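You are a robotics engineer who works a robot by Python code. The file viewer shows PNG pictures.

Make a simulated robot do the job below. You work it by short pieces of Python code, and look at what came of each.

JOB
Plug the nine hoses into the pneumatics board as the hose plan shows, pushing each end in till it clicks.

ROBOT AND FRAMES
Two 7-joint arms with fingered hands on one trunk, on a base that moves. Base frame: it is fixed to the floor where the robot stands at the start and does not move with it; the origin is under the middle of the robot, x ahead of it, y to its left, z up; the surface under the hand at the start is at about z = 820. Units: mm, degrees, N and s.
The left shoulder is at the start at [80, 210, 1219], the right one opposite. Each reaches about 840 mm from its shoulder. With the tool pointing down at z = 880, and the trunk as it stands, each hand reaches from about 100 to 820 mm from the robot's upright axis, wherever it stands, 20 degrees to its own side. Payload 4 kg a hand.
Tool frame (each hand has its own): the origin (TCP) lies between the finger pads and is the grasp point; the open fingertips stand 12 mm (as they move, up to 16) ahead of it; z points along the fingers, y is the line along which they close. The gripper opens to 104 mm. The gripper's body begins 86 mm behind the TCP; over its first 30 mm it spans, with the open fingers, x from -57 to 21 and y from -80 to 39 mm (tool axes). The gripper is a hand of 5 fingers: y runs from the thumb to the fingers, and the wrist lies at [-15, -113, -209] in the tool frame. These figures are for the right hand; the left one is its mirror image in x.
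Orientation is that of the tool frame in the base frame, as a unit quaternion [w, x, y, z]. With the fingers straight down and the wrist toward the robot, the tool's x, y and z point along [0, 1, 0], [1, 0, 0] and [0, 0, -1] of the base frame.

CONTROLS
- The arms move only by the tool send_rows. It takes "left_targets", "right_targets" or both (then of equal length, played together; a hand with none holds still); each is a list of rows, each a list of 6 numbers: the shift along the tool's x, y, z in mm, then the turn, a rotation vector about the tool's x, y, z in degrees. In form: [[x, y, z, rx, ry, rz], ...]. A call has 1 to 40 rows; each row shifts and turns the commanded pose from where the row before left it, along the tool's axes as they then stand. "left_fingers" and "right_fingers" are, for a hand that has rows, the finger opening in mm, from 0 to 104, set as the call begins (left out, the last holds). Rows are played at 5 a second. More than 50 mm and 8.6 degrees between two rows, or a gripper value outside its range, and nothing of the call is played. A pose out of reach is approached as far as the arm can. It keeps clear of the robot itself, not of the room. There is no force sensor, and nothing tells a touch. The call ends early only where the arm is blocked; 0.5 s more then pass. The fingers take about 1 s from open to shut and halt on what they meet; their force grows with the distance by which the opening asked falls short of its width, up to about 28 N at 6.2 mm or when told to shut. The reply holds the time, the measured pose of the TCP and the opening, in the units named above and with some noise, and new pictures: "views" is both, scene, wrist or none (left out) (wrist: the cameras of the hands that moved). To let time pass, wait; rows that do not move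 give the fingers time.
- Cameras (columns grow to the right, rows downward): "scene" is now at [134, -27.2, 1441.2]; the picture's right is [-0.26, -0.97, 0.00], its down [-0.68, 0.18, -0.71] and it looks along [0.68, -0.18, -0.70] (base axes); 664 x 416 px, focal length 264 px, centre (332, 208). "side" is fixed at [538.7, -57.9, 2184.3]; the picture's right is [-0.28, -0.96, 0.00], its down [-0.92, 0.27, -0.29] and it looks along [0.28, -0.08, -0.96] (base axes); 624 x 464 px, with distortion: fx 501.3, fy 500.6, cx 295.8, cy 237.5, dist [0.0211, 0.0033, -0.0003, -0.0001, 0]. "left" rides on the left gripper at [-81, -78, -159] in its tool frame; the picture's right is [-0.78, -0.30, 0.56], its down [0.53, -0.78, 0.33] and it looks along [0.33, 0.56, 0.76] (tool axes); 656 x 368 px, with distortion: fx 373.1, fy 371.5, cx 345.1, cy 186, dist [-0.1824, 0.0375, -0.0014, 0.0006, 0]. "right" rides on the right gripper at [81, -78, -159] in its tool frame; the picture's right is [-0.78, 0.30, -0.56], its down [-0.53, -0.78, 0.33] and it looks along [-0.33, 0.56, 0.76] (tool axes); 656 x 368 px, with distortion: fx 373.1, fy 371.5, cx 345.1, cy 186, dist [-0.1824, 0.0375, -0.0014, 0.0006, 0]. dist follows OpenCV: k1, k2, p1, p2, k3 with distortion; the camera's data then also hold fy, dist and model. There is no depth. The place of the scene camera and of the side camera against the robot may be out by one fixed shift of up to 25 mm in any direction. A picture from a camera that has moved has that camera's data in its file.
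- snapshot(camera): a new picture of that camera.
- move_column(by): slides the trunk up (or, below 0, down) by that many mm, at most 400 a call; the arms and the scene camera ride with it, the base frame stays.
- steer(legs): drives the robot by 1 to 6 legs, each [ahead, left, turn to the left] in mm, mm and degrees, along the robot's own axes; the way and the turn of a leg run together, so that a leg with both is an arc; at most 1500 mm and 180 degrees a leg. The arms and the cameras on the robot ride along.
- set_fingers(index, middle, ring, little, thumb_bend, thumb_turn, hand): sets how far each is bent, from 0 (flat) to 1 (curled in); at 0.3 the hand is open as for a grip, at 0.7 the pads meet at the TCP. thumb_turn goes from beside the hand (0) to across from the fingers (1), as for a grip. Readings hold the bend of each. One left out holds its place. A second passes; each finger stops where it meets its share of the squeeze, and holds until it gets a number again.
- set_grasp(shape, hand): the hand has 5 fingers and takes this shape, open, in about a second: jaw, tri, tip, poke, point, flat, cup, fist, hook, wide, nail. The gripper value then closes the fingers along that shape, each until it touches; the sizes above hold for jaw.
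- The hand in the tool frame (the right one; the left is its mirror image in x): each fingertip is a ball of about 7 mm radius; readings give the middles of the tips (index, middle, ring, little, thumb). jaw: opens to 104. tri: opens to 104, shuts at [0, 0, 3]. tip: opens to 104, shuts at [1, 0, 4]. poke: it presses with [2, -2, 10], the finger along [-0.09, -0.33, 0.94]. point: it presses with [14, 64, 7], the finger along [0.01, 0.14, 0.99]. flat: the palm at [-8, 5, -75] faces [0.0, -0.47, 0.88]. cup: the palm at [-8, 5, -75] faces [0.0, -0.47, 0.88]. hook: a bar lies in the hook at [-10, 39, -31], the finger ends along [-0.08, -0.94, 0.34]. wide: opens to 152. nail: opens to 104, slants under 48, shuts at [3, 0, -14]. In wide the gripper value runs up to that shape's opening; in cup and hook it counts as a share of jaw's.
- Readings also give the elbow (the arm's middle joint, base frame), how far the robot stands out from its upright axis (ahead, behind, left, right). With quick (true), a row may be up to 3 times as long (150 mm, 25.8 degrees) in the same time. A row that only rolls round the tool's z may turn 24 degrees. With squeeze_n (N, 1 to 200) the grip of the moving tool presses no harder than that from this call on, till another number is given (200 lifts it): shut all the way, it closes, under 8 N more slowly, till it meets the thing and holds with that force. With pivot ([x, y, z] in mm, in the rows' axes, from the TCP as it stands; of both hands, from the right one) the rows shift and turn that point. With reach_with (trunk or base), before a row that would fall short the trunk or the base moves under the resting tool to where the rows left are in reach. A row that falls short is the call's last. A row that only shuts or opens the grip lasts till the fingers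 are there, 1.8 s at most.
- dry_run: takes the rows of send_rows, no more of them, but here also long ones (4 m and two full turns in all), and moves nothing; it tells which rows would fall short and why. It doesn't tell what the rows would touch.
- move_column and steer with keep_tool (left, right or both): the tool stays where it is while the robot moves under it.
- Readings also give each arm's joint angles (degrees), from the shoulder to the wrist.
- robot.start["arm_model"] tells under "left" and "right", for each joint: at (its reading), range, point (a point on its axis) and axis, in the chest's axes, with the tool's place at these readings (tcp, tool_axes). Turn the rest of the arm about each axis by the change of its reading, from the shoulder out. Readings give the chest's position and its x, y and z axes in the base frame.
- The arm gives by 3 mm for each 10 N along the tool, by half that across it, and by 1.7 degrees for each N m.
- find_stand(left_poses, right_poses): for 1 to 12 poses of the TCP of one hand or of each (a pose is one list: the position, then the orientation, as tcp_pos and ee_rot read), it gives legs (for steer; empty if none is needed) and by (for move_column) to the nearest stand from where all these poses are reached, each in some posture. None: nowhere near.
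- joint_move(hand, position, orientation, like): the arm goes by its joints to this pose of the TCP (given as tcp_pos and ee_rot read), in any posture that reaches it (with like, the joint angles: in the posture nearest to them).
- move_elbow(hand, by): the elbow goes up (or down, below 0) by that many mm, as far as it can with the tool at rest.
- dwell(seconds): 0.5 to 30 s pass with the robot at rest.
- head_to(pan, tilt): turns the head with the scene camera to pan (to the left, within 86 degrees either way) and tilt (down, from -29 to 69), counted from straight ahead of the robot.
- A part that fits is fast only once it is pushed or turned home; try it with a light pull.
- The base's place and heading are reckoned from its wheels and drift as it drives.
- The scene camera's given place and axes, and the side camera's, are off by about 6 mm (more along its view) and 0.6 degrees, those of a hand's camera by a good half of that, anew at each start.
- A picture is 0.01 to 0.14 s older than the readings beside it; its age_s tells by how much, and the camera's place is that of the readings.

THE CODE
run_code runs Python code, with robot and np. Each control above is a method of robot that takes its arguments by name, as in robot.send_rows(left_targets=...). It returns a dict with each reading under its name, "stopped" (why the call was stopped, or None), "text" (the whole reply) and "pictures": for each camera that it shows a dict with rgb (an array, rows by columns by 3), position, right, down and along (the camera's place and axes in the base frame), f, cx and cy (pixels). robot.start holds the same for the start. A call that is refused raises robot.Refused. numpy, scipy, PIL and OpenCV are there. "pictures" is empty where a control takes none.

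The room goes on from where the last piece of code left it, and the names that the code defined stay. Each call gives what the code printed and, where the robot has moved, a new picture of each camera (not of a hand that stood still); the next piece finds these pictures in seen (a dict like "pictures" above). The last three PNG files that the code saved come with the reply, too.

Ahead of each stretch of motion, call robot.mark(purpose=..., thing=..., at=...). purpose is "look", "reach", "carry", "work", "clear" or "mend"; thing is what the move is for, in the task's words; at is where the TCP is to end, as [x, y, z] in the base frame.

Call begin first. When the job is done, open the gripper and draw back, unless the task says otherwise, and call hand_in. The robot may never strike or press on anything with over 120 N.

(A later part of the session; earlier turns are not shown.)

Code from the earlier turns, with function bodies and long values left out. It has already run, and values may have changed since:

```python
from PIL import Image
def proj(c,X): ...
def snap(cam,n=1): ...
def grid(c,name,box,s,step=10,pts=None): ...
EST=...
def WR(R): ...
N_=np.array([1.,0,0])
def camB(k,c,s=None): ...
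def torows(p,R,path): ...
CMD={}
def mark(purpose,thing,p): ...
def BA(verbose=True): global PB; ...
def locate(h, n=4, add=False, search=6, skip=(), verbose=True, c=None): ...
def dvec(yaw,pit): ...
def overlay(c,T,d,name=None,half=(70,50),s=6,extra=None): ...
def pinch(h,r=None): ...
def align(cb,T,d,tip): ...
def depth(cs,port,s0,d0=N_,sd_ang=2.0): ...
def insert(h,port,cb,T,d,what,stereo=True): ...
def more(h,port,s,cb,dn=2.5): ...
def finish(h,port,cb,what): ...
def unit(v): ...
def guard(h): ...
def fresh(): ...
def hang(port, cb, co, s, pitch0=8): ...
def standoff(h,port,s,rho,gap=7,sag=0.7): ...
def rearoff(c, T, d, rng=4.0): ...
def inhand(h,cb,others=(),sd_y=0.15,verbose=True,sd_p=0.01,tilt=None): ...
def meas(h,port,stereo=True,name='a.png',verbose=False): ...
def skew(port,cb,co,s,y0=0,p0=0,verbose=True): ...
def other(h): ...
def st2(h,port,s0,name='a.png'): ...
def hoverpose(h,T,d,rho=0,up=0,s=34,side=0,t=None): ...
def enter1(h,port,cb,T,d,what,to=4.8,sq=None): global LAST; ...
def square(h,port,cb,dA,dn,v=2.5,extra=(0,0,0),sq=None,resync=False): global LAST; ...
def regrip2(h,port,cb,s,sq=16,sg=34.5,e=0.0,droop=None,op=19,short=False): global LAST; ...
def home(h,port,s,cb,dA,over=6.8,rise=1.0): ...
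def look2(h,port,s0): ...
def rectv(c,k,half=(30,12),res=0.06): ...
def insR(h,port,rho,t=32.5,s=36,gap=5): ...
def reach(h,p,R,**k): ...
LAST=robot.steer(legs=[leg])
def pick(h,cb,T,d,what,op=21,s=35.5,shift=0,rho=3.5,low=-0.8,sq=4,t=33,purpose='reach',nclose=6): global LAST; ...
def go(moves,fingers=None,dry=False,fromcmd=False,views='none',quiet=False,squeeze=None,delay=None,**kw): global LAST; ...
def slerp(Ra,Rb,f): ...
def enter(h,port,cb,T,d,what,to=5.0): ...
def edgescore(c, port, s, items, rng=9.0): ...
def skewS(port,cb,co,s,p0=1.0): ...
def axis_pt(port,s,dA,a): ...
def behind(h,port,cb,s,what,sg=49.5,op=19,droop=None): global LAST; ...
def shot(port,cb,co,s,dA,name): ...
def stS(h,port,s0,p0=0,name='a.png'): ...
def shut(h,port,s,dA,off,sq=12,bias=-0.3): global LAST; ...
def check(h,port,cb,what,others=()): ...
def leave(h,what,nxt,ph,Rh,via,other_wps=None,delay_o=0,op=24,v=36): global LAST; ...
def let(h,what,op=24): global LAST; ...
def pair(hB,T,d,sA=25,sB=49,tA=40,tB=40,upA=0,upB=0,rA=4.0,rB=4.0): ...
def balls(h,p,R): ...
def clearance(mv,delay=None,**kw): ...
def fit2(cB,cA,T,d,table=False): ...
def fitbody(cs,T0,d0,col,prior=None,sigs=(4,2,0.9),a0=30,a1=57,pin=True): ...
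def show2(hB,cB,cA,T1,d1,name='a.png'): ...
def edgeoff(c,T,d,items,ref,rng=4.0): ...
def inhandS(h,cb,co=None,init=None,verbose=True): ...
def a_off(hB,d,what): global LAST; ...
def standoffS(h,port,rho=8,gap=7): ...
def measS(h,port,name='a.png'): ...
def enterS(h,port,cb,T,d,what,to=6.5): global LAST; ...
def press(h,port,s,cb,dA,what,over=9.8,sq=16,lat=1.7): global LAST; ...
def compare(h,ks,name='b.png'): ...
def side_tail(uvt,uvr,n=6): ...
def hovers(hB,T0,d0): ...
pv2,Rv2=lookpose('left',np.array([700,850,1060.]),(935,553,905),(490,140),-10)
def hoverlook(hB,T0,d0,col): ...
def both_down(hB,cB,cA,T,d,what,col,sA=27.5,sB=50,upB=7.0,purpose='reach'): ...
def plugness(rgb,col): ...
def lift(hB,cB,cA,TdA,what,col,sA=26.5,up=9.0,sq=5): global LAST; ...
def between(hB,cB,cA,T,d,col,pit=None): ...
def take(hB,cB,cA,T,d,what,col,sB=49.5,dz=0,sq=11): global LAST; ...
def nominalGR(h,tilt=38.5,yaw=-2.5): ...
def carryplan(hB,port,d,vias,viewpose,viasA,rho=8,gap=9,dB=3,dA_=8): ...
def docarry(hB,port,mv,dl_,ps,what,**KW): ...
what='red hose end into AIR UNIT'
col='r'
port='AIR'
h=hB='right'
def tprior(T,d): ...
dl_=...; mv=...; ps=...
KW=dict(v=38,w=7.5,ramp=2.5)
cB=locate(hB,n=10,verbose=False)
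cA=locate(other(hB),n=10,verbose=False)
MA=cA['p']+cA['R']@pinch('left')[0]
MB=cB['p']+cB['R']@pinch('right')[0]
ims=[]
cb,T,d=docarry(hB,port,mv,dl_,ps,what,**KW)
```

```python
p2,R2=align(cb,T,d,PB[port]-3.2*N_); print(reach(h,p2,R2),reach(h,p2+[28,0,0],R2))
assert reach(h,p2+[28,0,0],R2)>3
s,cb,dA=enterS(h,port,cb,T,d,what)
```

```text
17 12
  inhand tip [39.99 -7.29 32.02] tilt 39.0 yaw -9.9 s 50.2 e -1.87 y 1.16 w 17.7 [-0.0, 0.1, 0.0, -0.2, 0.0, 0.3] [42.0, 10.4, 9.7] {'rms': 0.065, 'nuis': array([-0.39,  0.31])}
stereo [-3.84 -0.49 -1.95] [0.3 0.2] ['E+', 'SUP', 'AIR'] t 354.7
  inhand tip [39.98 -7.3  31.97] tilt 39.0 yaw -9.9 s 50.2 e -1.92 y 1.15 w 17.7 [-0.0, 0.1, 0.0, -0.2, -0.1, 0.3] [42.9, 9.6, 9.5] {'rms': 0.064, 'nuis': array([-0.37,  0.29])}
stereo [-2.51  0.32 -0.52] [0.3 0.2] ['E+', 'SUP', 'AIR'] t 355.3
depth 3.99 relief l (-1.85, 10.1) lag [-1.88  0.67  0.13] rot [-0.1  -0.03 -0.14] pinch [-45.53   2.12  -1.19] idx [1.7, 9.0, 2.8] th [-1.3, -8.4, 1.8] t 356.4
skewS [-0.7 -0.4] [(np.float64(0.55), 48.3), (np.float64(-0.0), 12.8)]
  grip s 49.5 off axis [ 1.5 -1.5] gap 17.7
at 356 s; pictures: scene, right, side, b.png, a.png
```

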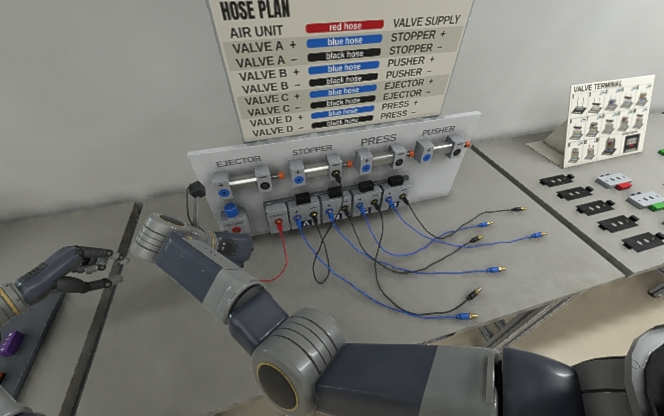

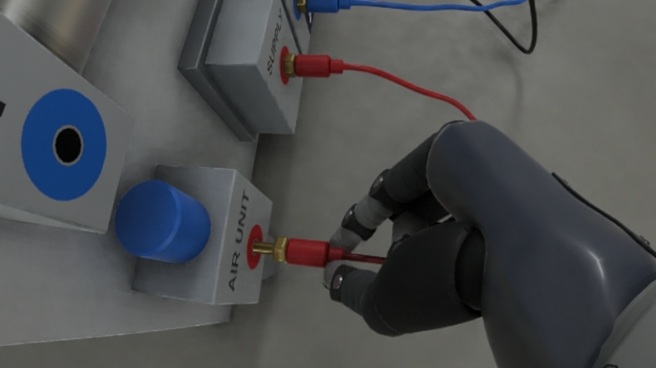

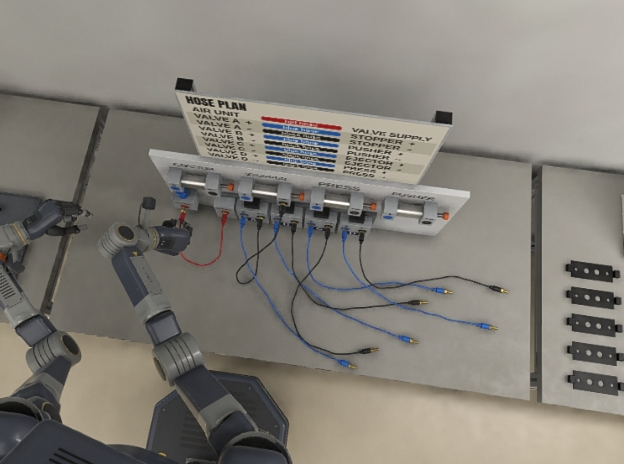

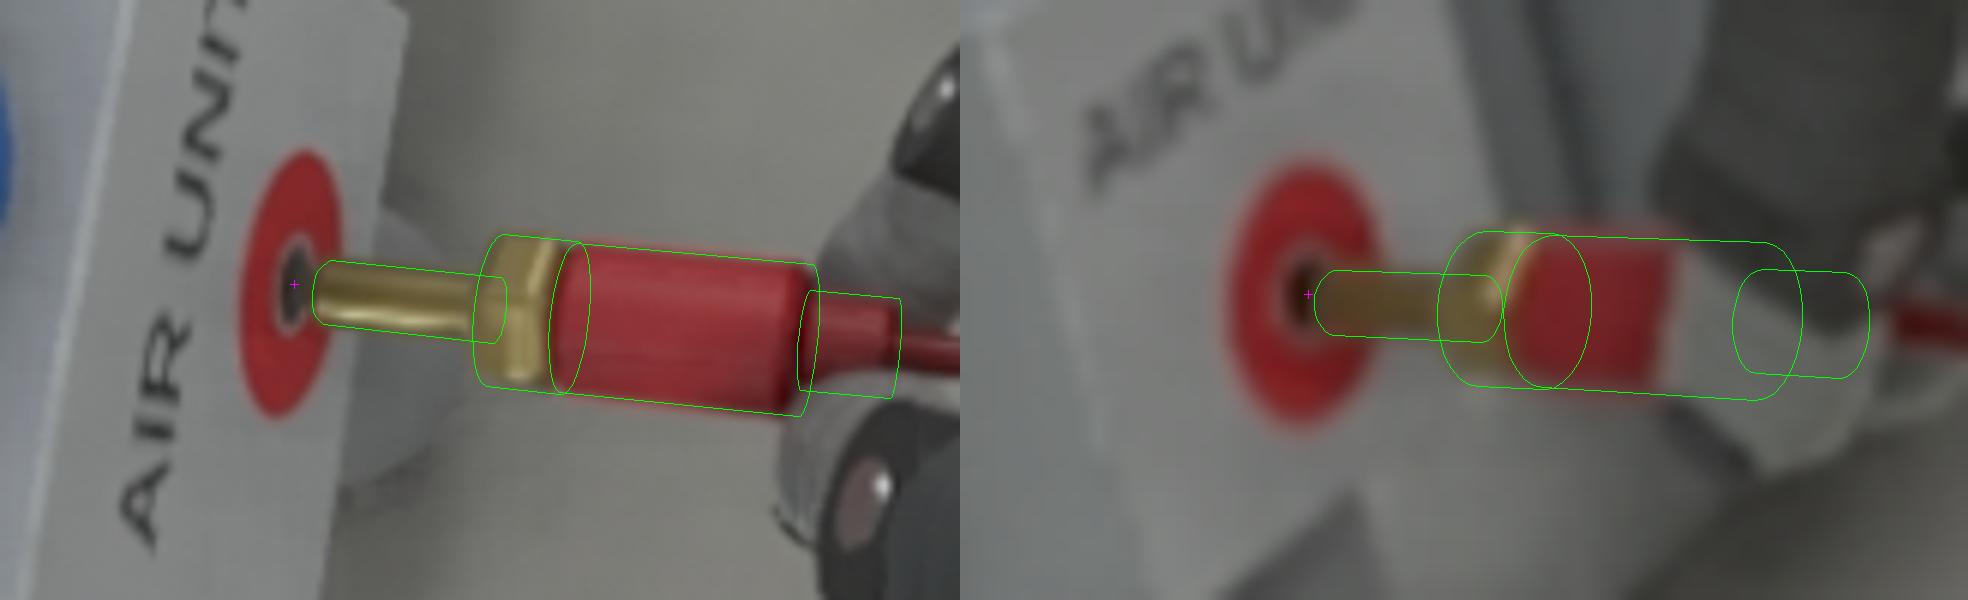

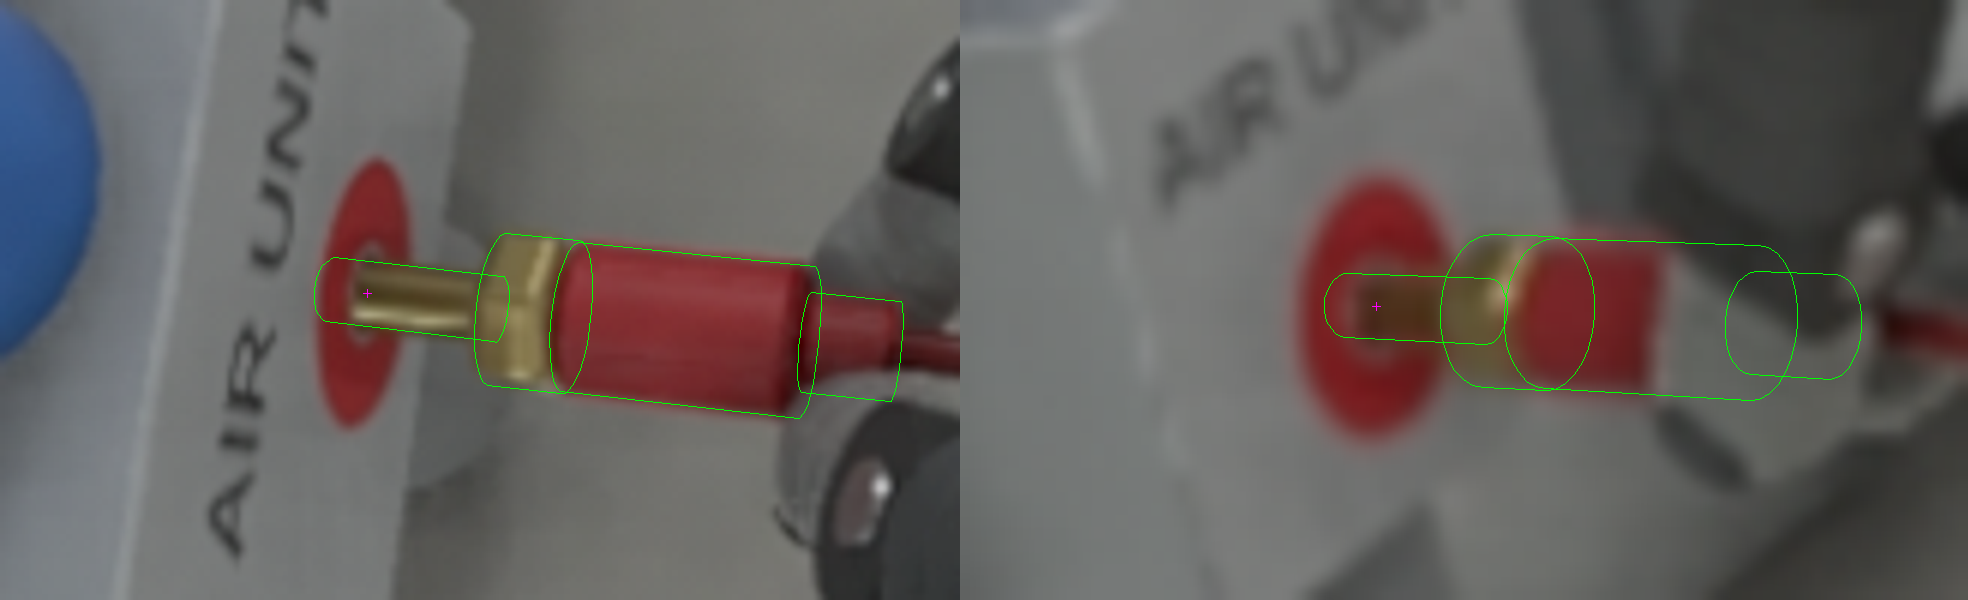

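```python
print(cb['position'],PB['E+'],cb['along'])
co=locate('left',n=6,verbose=False); cs=camB('side',snap('side',6),EST['st'][0])
grid(cs,'a.png',(110,150,230,270),8,step=10,pts=[proj(cs,cb['position']),proj(cs,PB['E+'])])
```

```text
[ 883.75  571.53 1094.63] [ 952.    549.   1034.63] [ 0.12 -0.28 -0.95]
Traceback (most recent call last):
  File "code179", line 3, in <module>
    grid(cs,'a.png',(110,150,230,270),8,step=10,pts=[proj(cs,cb['position']),proj(cs,PB['E+'])])
    ~~~~^^^^^^^^^^^^^^^^^^^^^^^^^^^^^^^^^^^^^^^^^^^^^^^^^^^^^^^^^^^^^^^^^^^^^^^^^^^^^^^^^^^^^^^^
  File "code2", line 49, in grid
    cv2.drawMarker(im,(int(round((p[0]-x0+.5)*s)),int(round((p[1]-y0+.5)*s))),(0,255,0),cv2.MARKER_CROSS,9,1)
                           ~~~~~^^^^^^^^^^^^^^^^
TypeError: type numpy.ndarray doesn't define __round__ method
at 356 s; pictures: none, as the robot has not moved
```

```python
s,cb,dA=press(h,port,s,cb,dA,what)
```

```text
depth 9.69 relief l (2.0, 9.4) lag [-6.78  2.03 -7.26] rot [-0.24  1.14 -0.37] pinch [-31.54   0.92  -9.76] idx [2.2, 5.7, 3.2] th [-5.9, 3.7, -2.0] t 358.5
skewS [ 1.5 -4.2] [(np.float64(-1.45), 38.7), (np.float64(-3.2), 6.8)]
  grip s 41.2 off axis [  1.87 -12.35] gap 9.8
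  rear [10.5, 11.8]
at 358 s; pictures: scene, right, side, a.png
```

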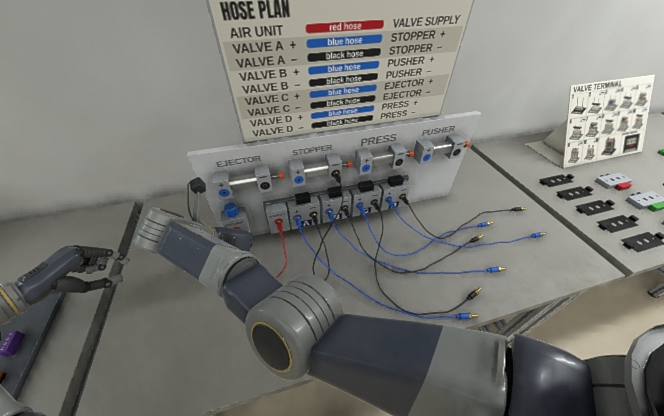

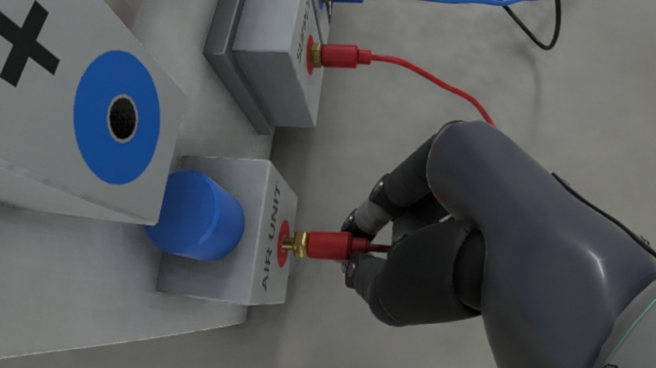

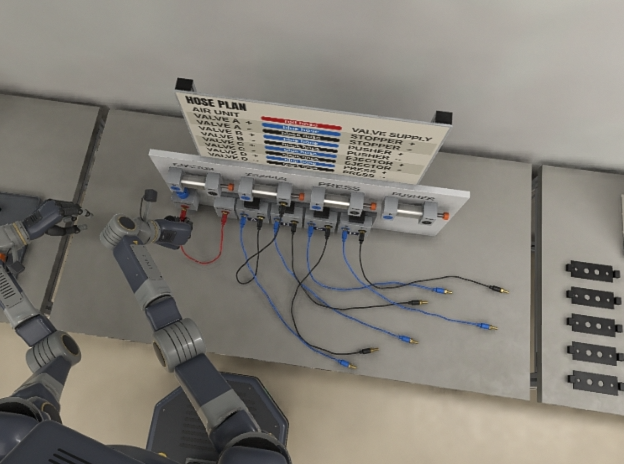

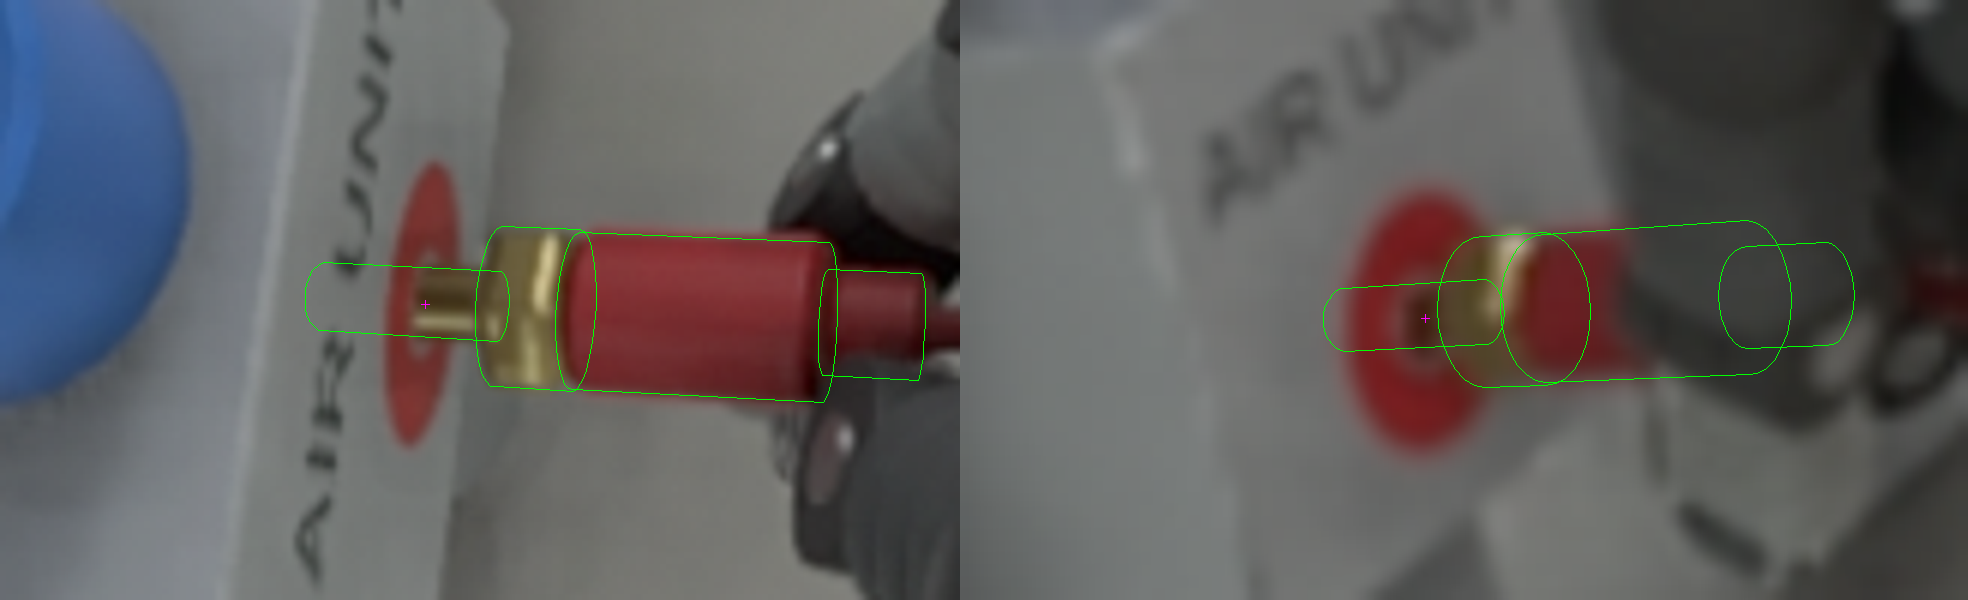

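```python
def behind2(h,port,cb,s,what,sg=49.5,op=19,droop=None):
    global LAST
    droop=min(0.25/max(s,3),0.09) if droop is None else droop
    tgt=PB[port]+[s-sg,0,-droop*(sg-s)]; m_open=np.array([-0.2*(1 if h=='right' else -1),-0.5,3.4])
    p,R=CMD[h]; p2=tgt-R@m_open; lag=cb['p']-p; p1=p+lag*0.9
    mark('mend','take '+what+' behind its shoulder',p2)
    path=[(p+lag*0.6,R),(p1,R),(p1+(p2-p1)*[0.4,0.15,0.15],R),(p1+(p2-p1)*[0.8,0.65,0.65],R),(p2,R)]
    LAST=robot.send_rows(views='none',**{h+'_targets':torows(p,R,path),h+'_fingers':op}); CMD[h]=(p2,R)
    cb=locate(h,n=4,verbose=False); s,_,_=depth([cb],port,s,sd_ang=0.3); co=locate(other(h),n=8,verbose=False)
    dA=skewS(port,cb,co,s,np.degrees(droop)); shot(port,cb,co,s,dA,'b.png')
    M=cb['p']+cb['R']@pinch(h)[0]; off=axis_pt(port,s,dA,sg)-M; print('depth',round(s,1),'pinch',M-PB[port],'off',off,'lag',cb['p']-p2)
    return s,cb,dA,off
s,cb,dA,off=behind2(h,port,cb,10.0,what)
```

```text
skewS [0.  3.7] [(np.float64(0.2), 56.3), (np.float64(2.4), 11.5)]
depth 8.3 pinch [-38.29   1.21  -0.28] off [-2.82 -1.24 -2.59] lag [1.   1.23 0.94]
at 360 s; pictures: scene, right, side, b.png
```

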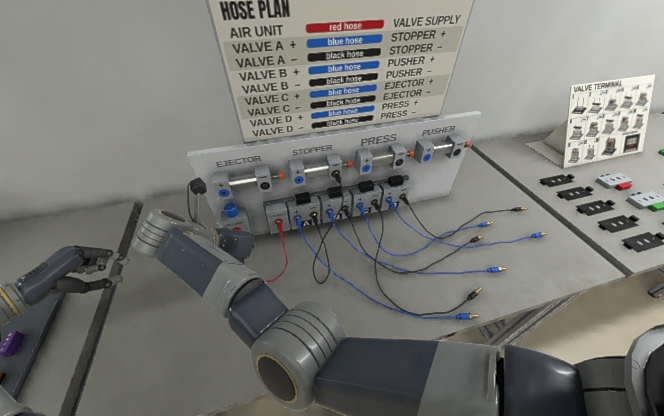

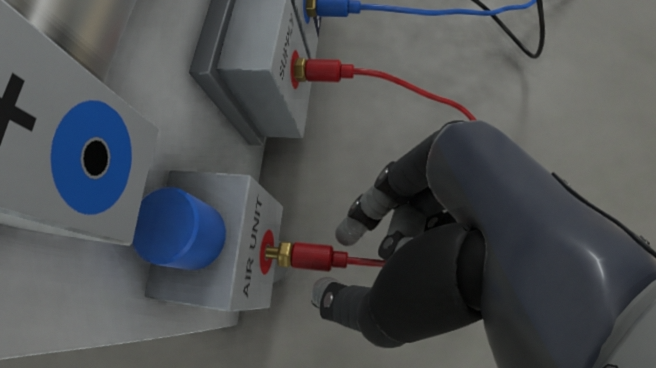

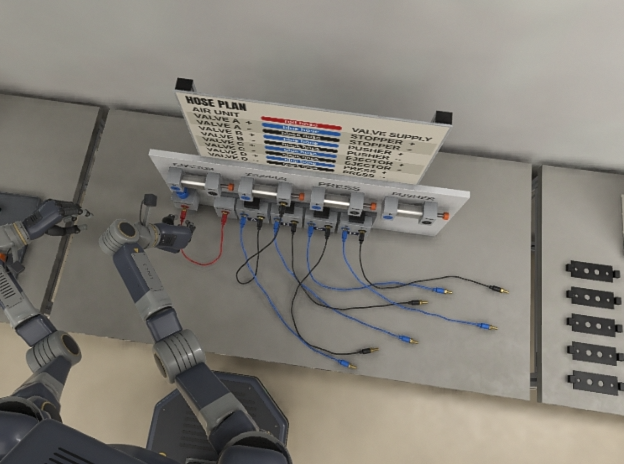

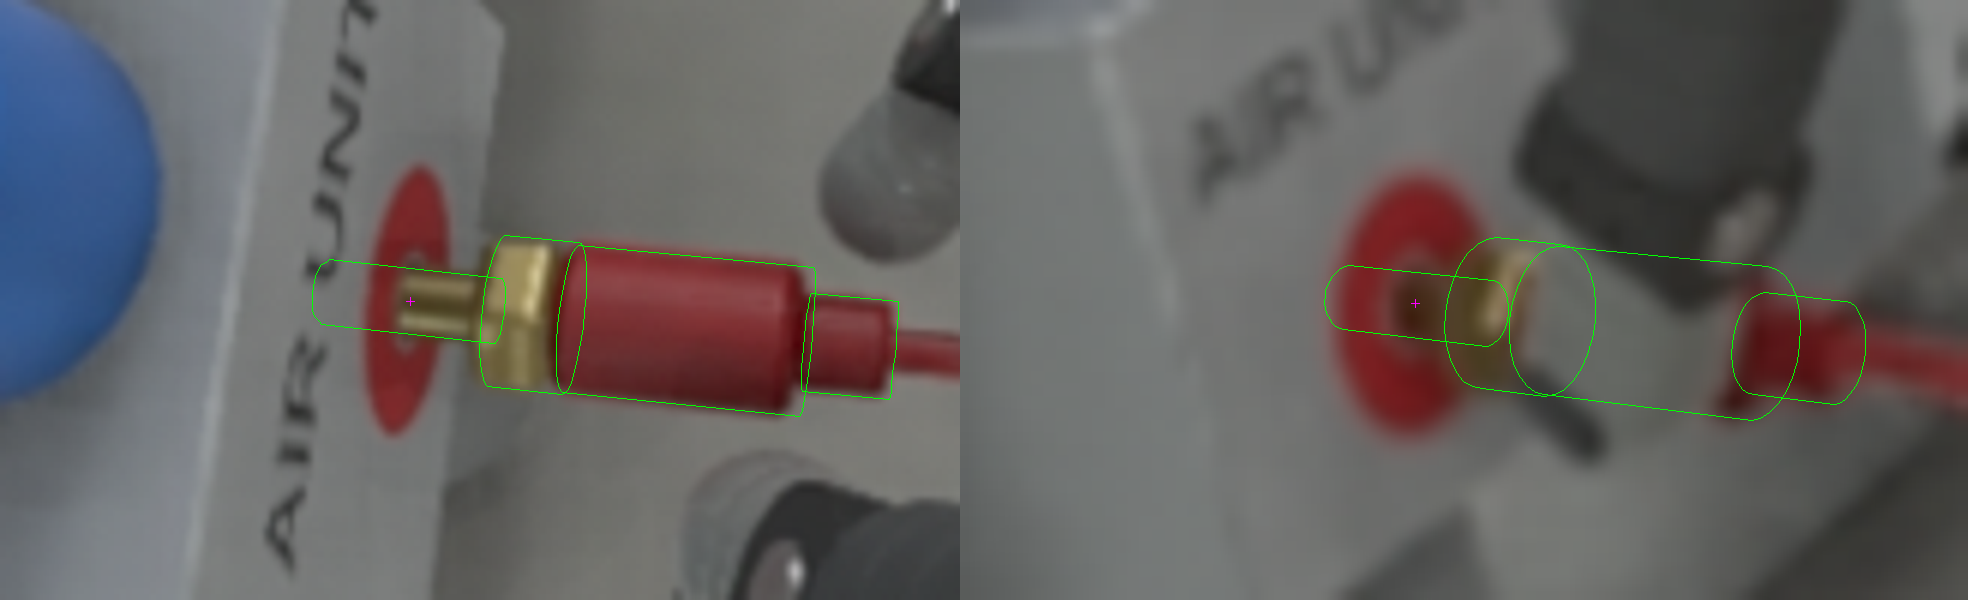

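```python
off2=off+np.array([0.8,0,0])
s,cb,dA=shut(h,port,9.2,dA,off2,bias=0.9)
```

```text
depth 8.26 relief l (0.05, 3.1) lag [-0.2   1.04  0.97] rot [-0.11  0.27 -0.14] pinch [-41.67  -0.43  -1.85] idx [0.9, 9.0, 4.2] th [-0.8, -10.1, 2.8] t 361.2
skewS [0.7 3.7] [(np.float64(-0.3), 45.5), (np.float64(2.15), 14.7)]
  grip s 49.9 off axis [0.12 1.03] gap 19.2
at 361 s; pictures: scene, right, side, a.png
```

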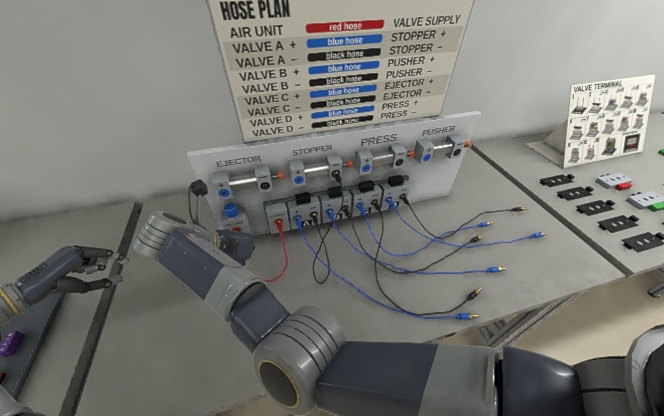

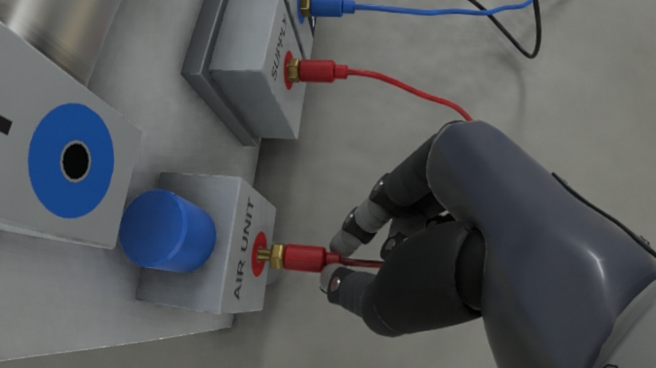

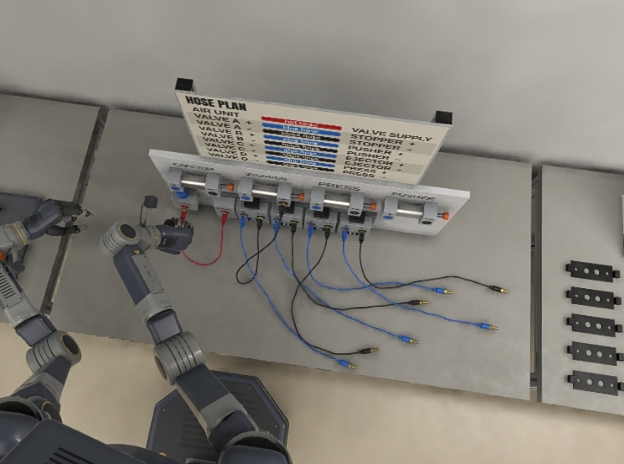

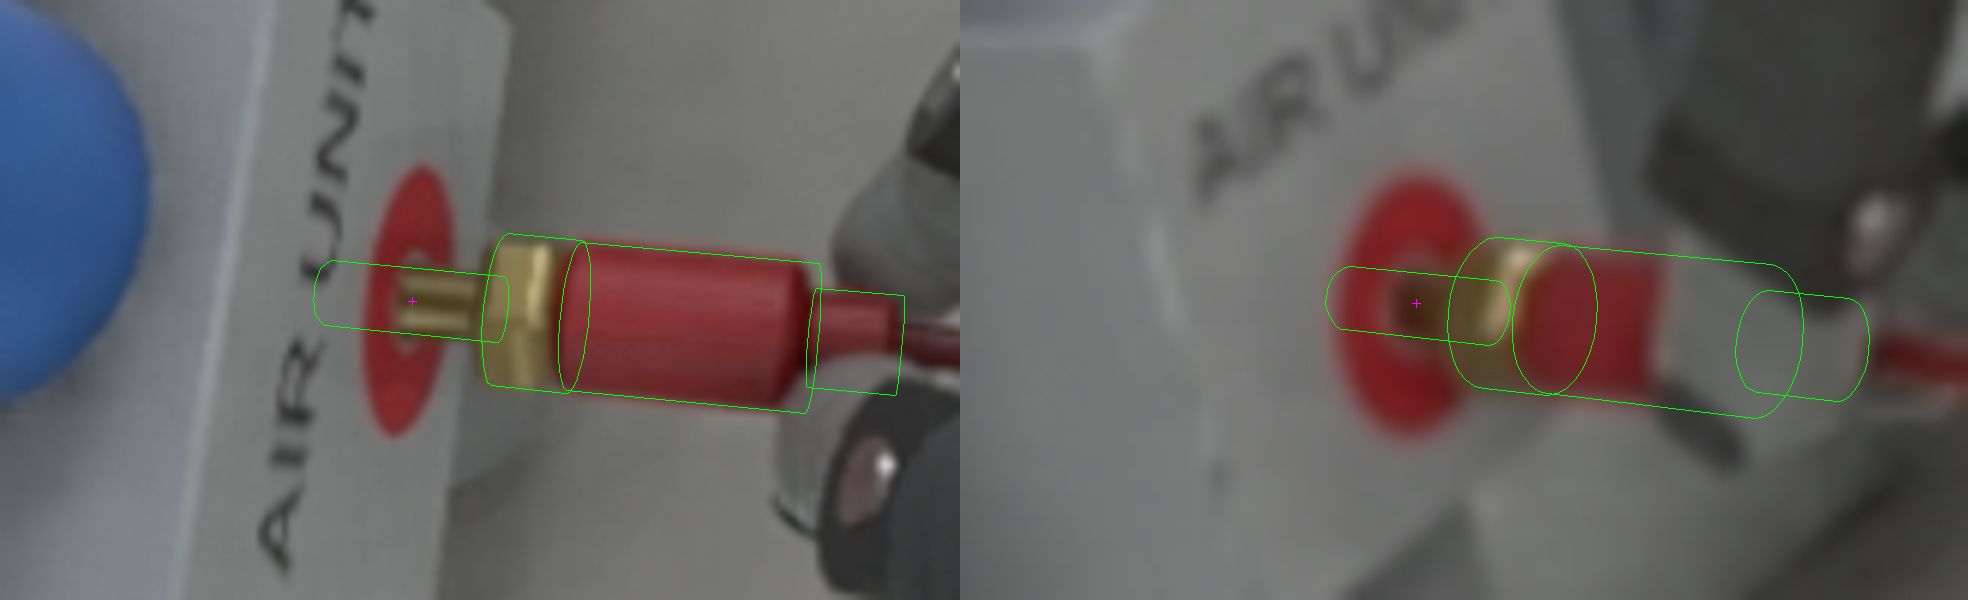

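```python
s,cb,dA=press(h,port,s,cb,dA,what,over=9.3)
```

```text
depth 15.37 relief l (-1.6, 6.4) lag [-8.    0.54  0.18] rot [-0.35  1.01 -0.4 ] pinch [-31.98   0.21  -0.55] idx [0.9, 9.0, 4.2] th [-4.3, -6.6, 1.9] t 363.0
skewS [0.  2.1] [(np.float64(0.1), 41.5), (np.float64(1.2), 14.0)]
  grip s 47.4 off axis [0.23 0.81] gap 16.6
  rear [14.8, 16.3]
at 363 s; pictures: scene, right, side, a.png
```

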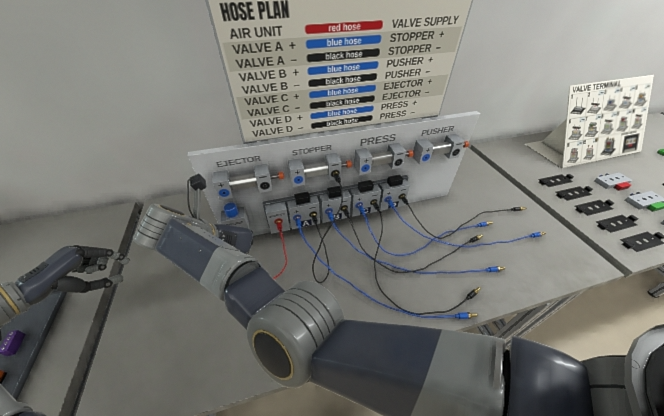

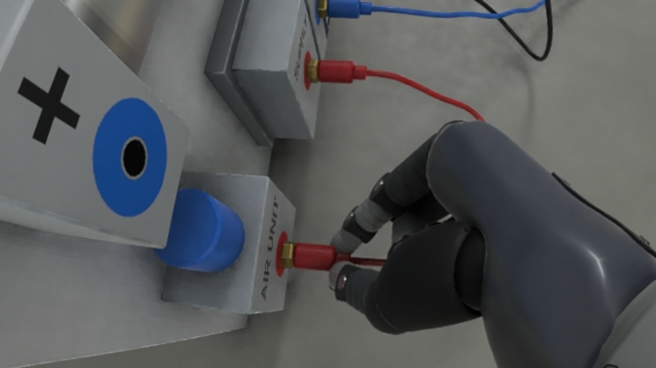

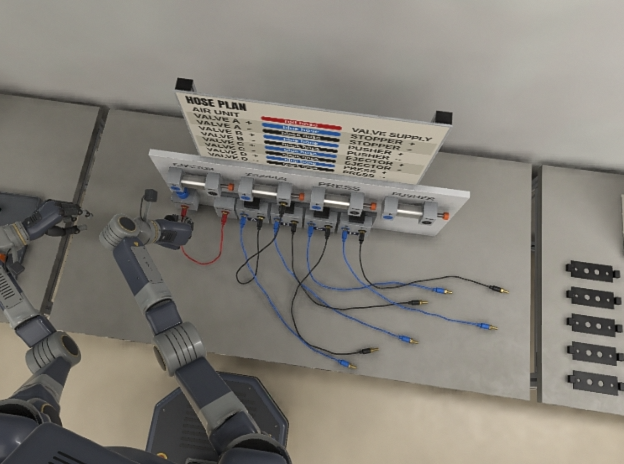

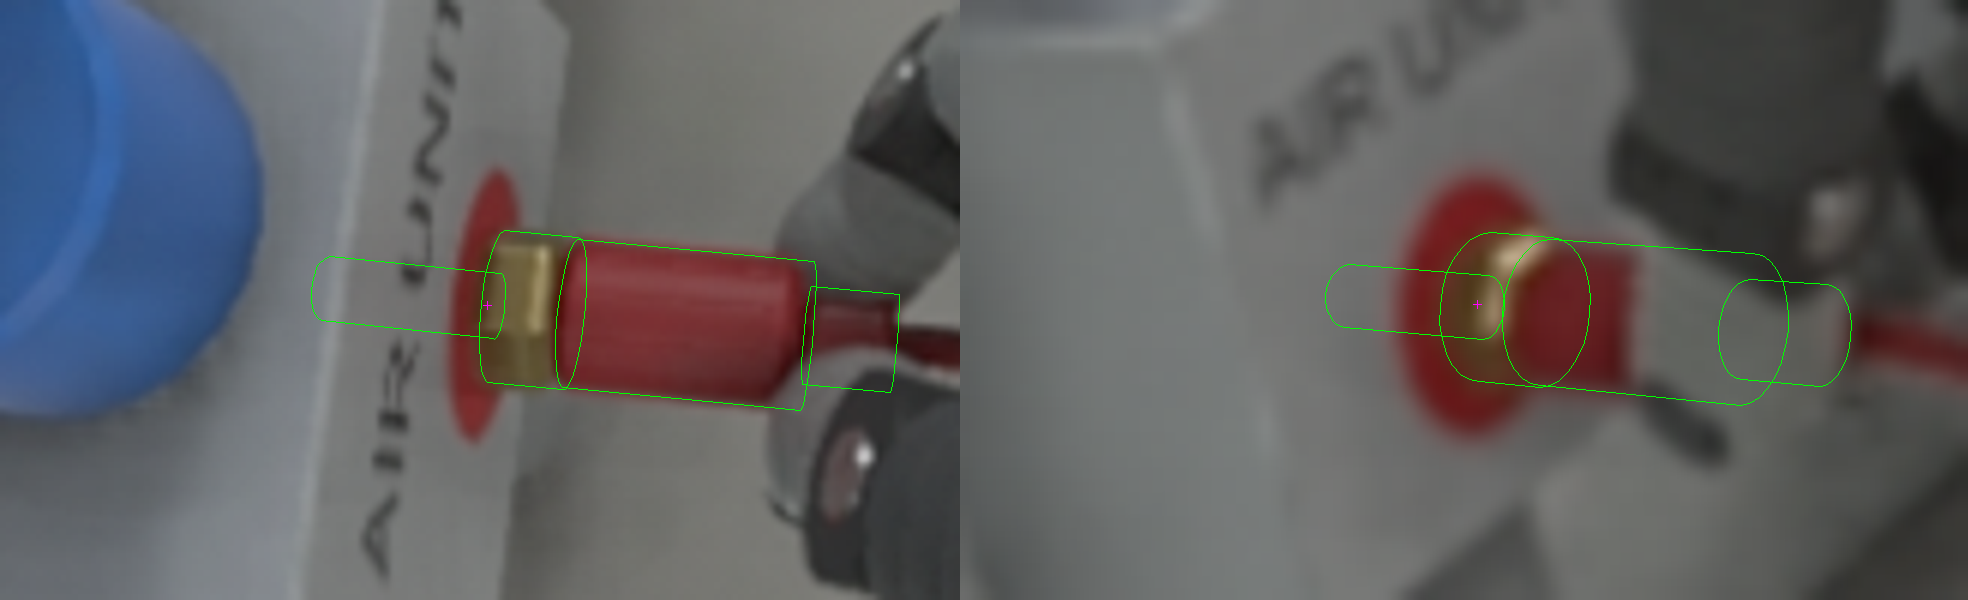

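```python
s,cb=check(h,port,cb,what,['SUP'])
```

```text
depth 15.73 relief l (-1.4, 7.4) lag [2.52 0.7  1.51] rot [-0.11  0.06 -0.21] pinch [-33.13   1.16   1.1 ] idx [0.9, 9.0, 4.2] th [-1.7, -8.3, 3.9] t 364.2
   AIR 15.73 [12.1, 16.1]
   SUP 15.47 [15.1, 15.8]
at 364 s; pictures: scene, side, b.png
```

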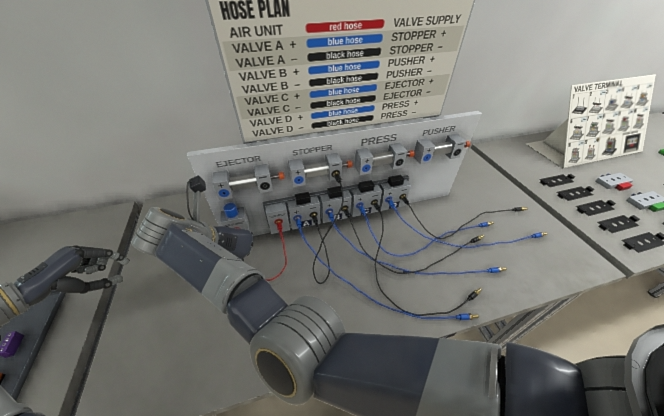

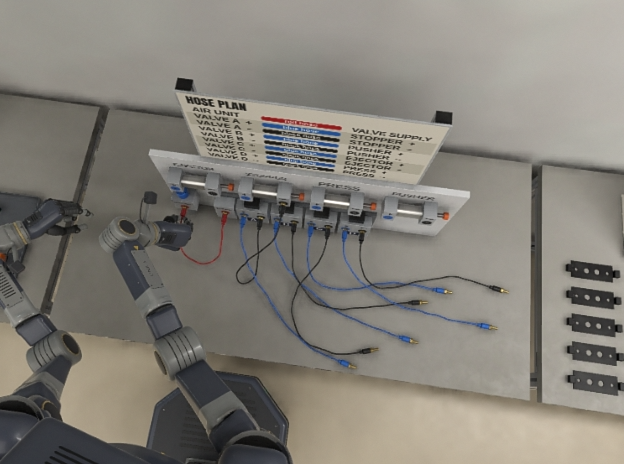

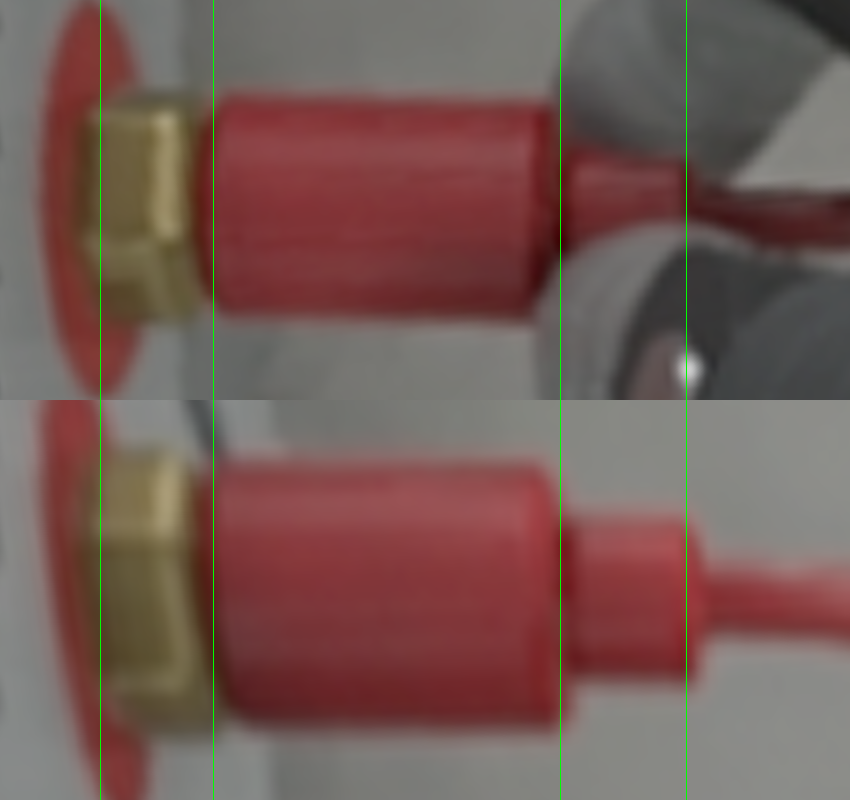

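```python
cs=camB('side',snap('side',10),EST['st'][0])
grid(cs,'a.png',(325,325,435,380),16,step=5)
grid(cs,'b.png',(395,275,520,340),15,step=5)
grid(cs,'c.png',(225,200,520,380),6.5,step=10)
```

```text
at 364 s; pictures: a.png, b.png, c.png
```

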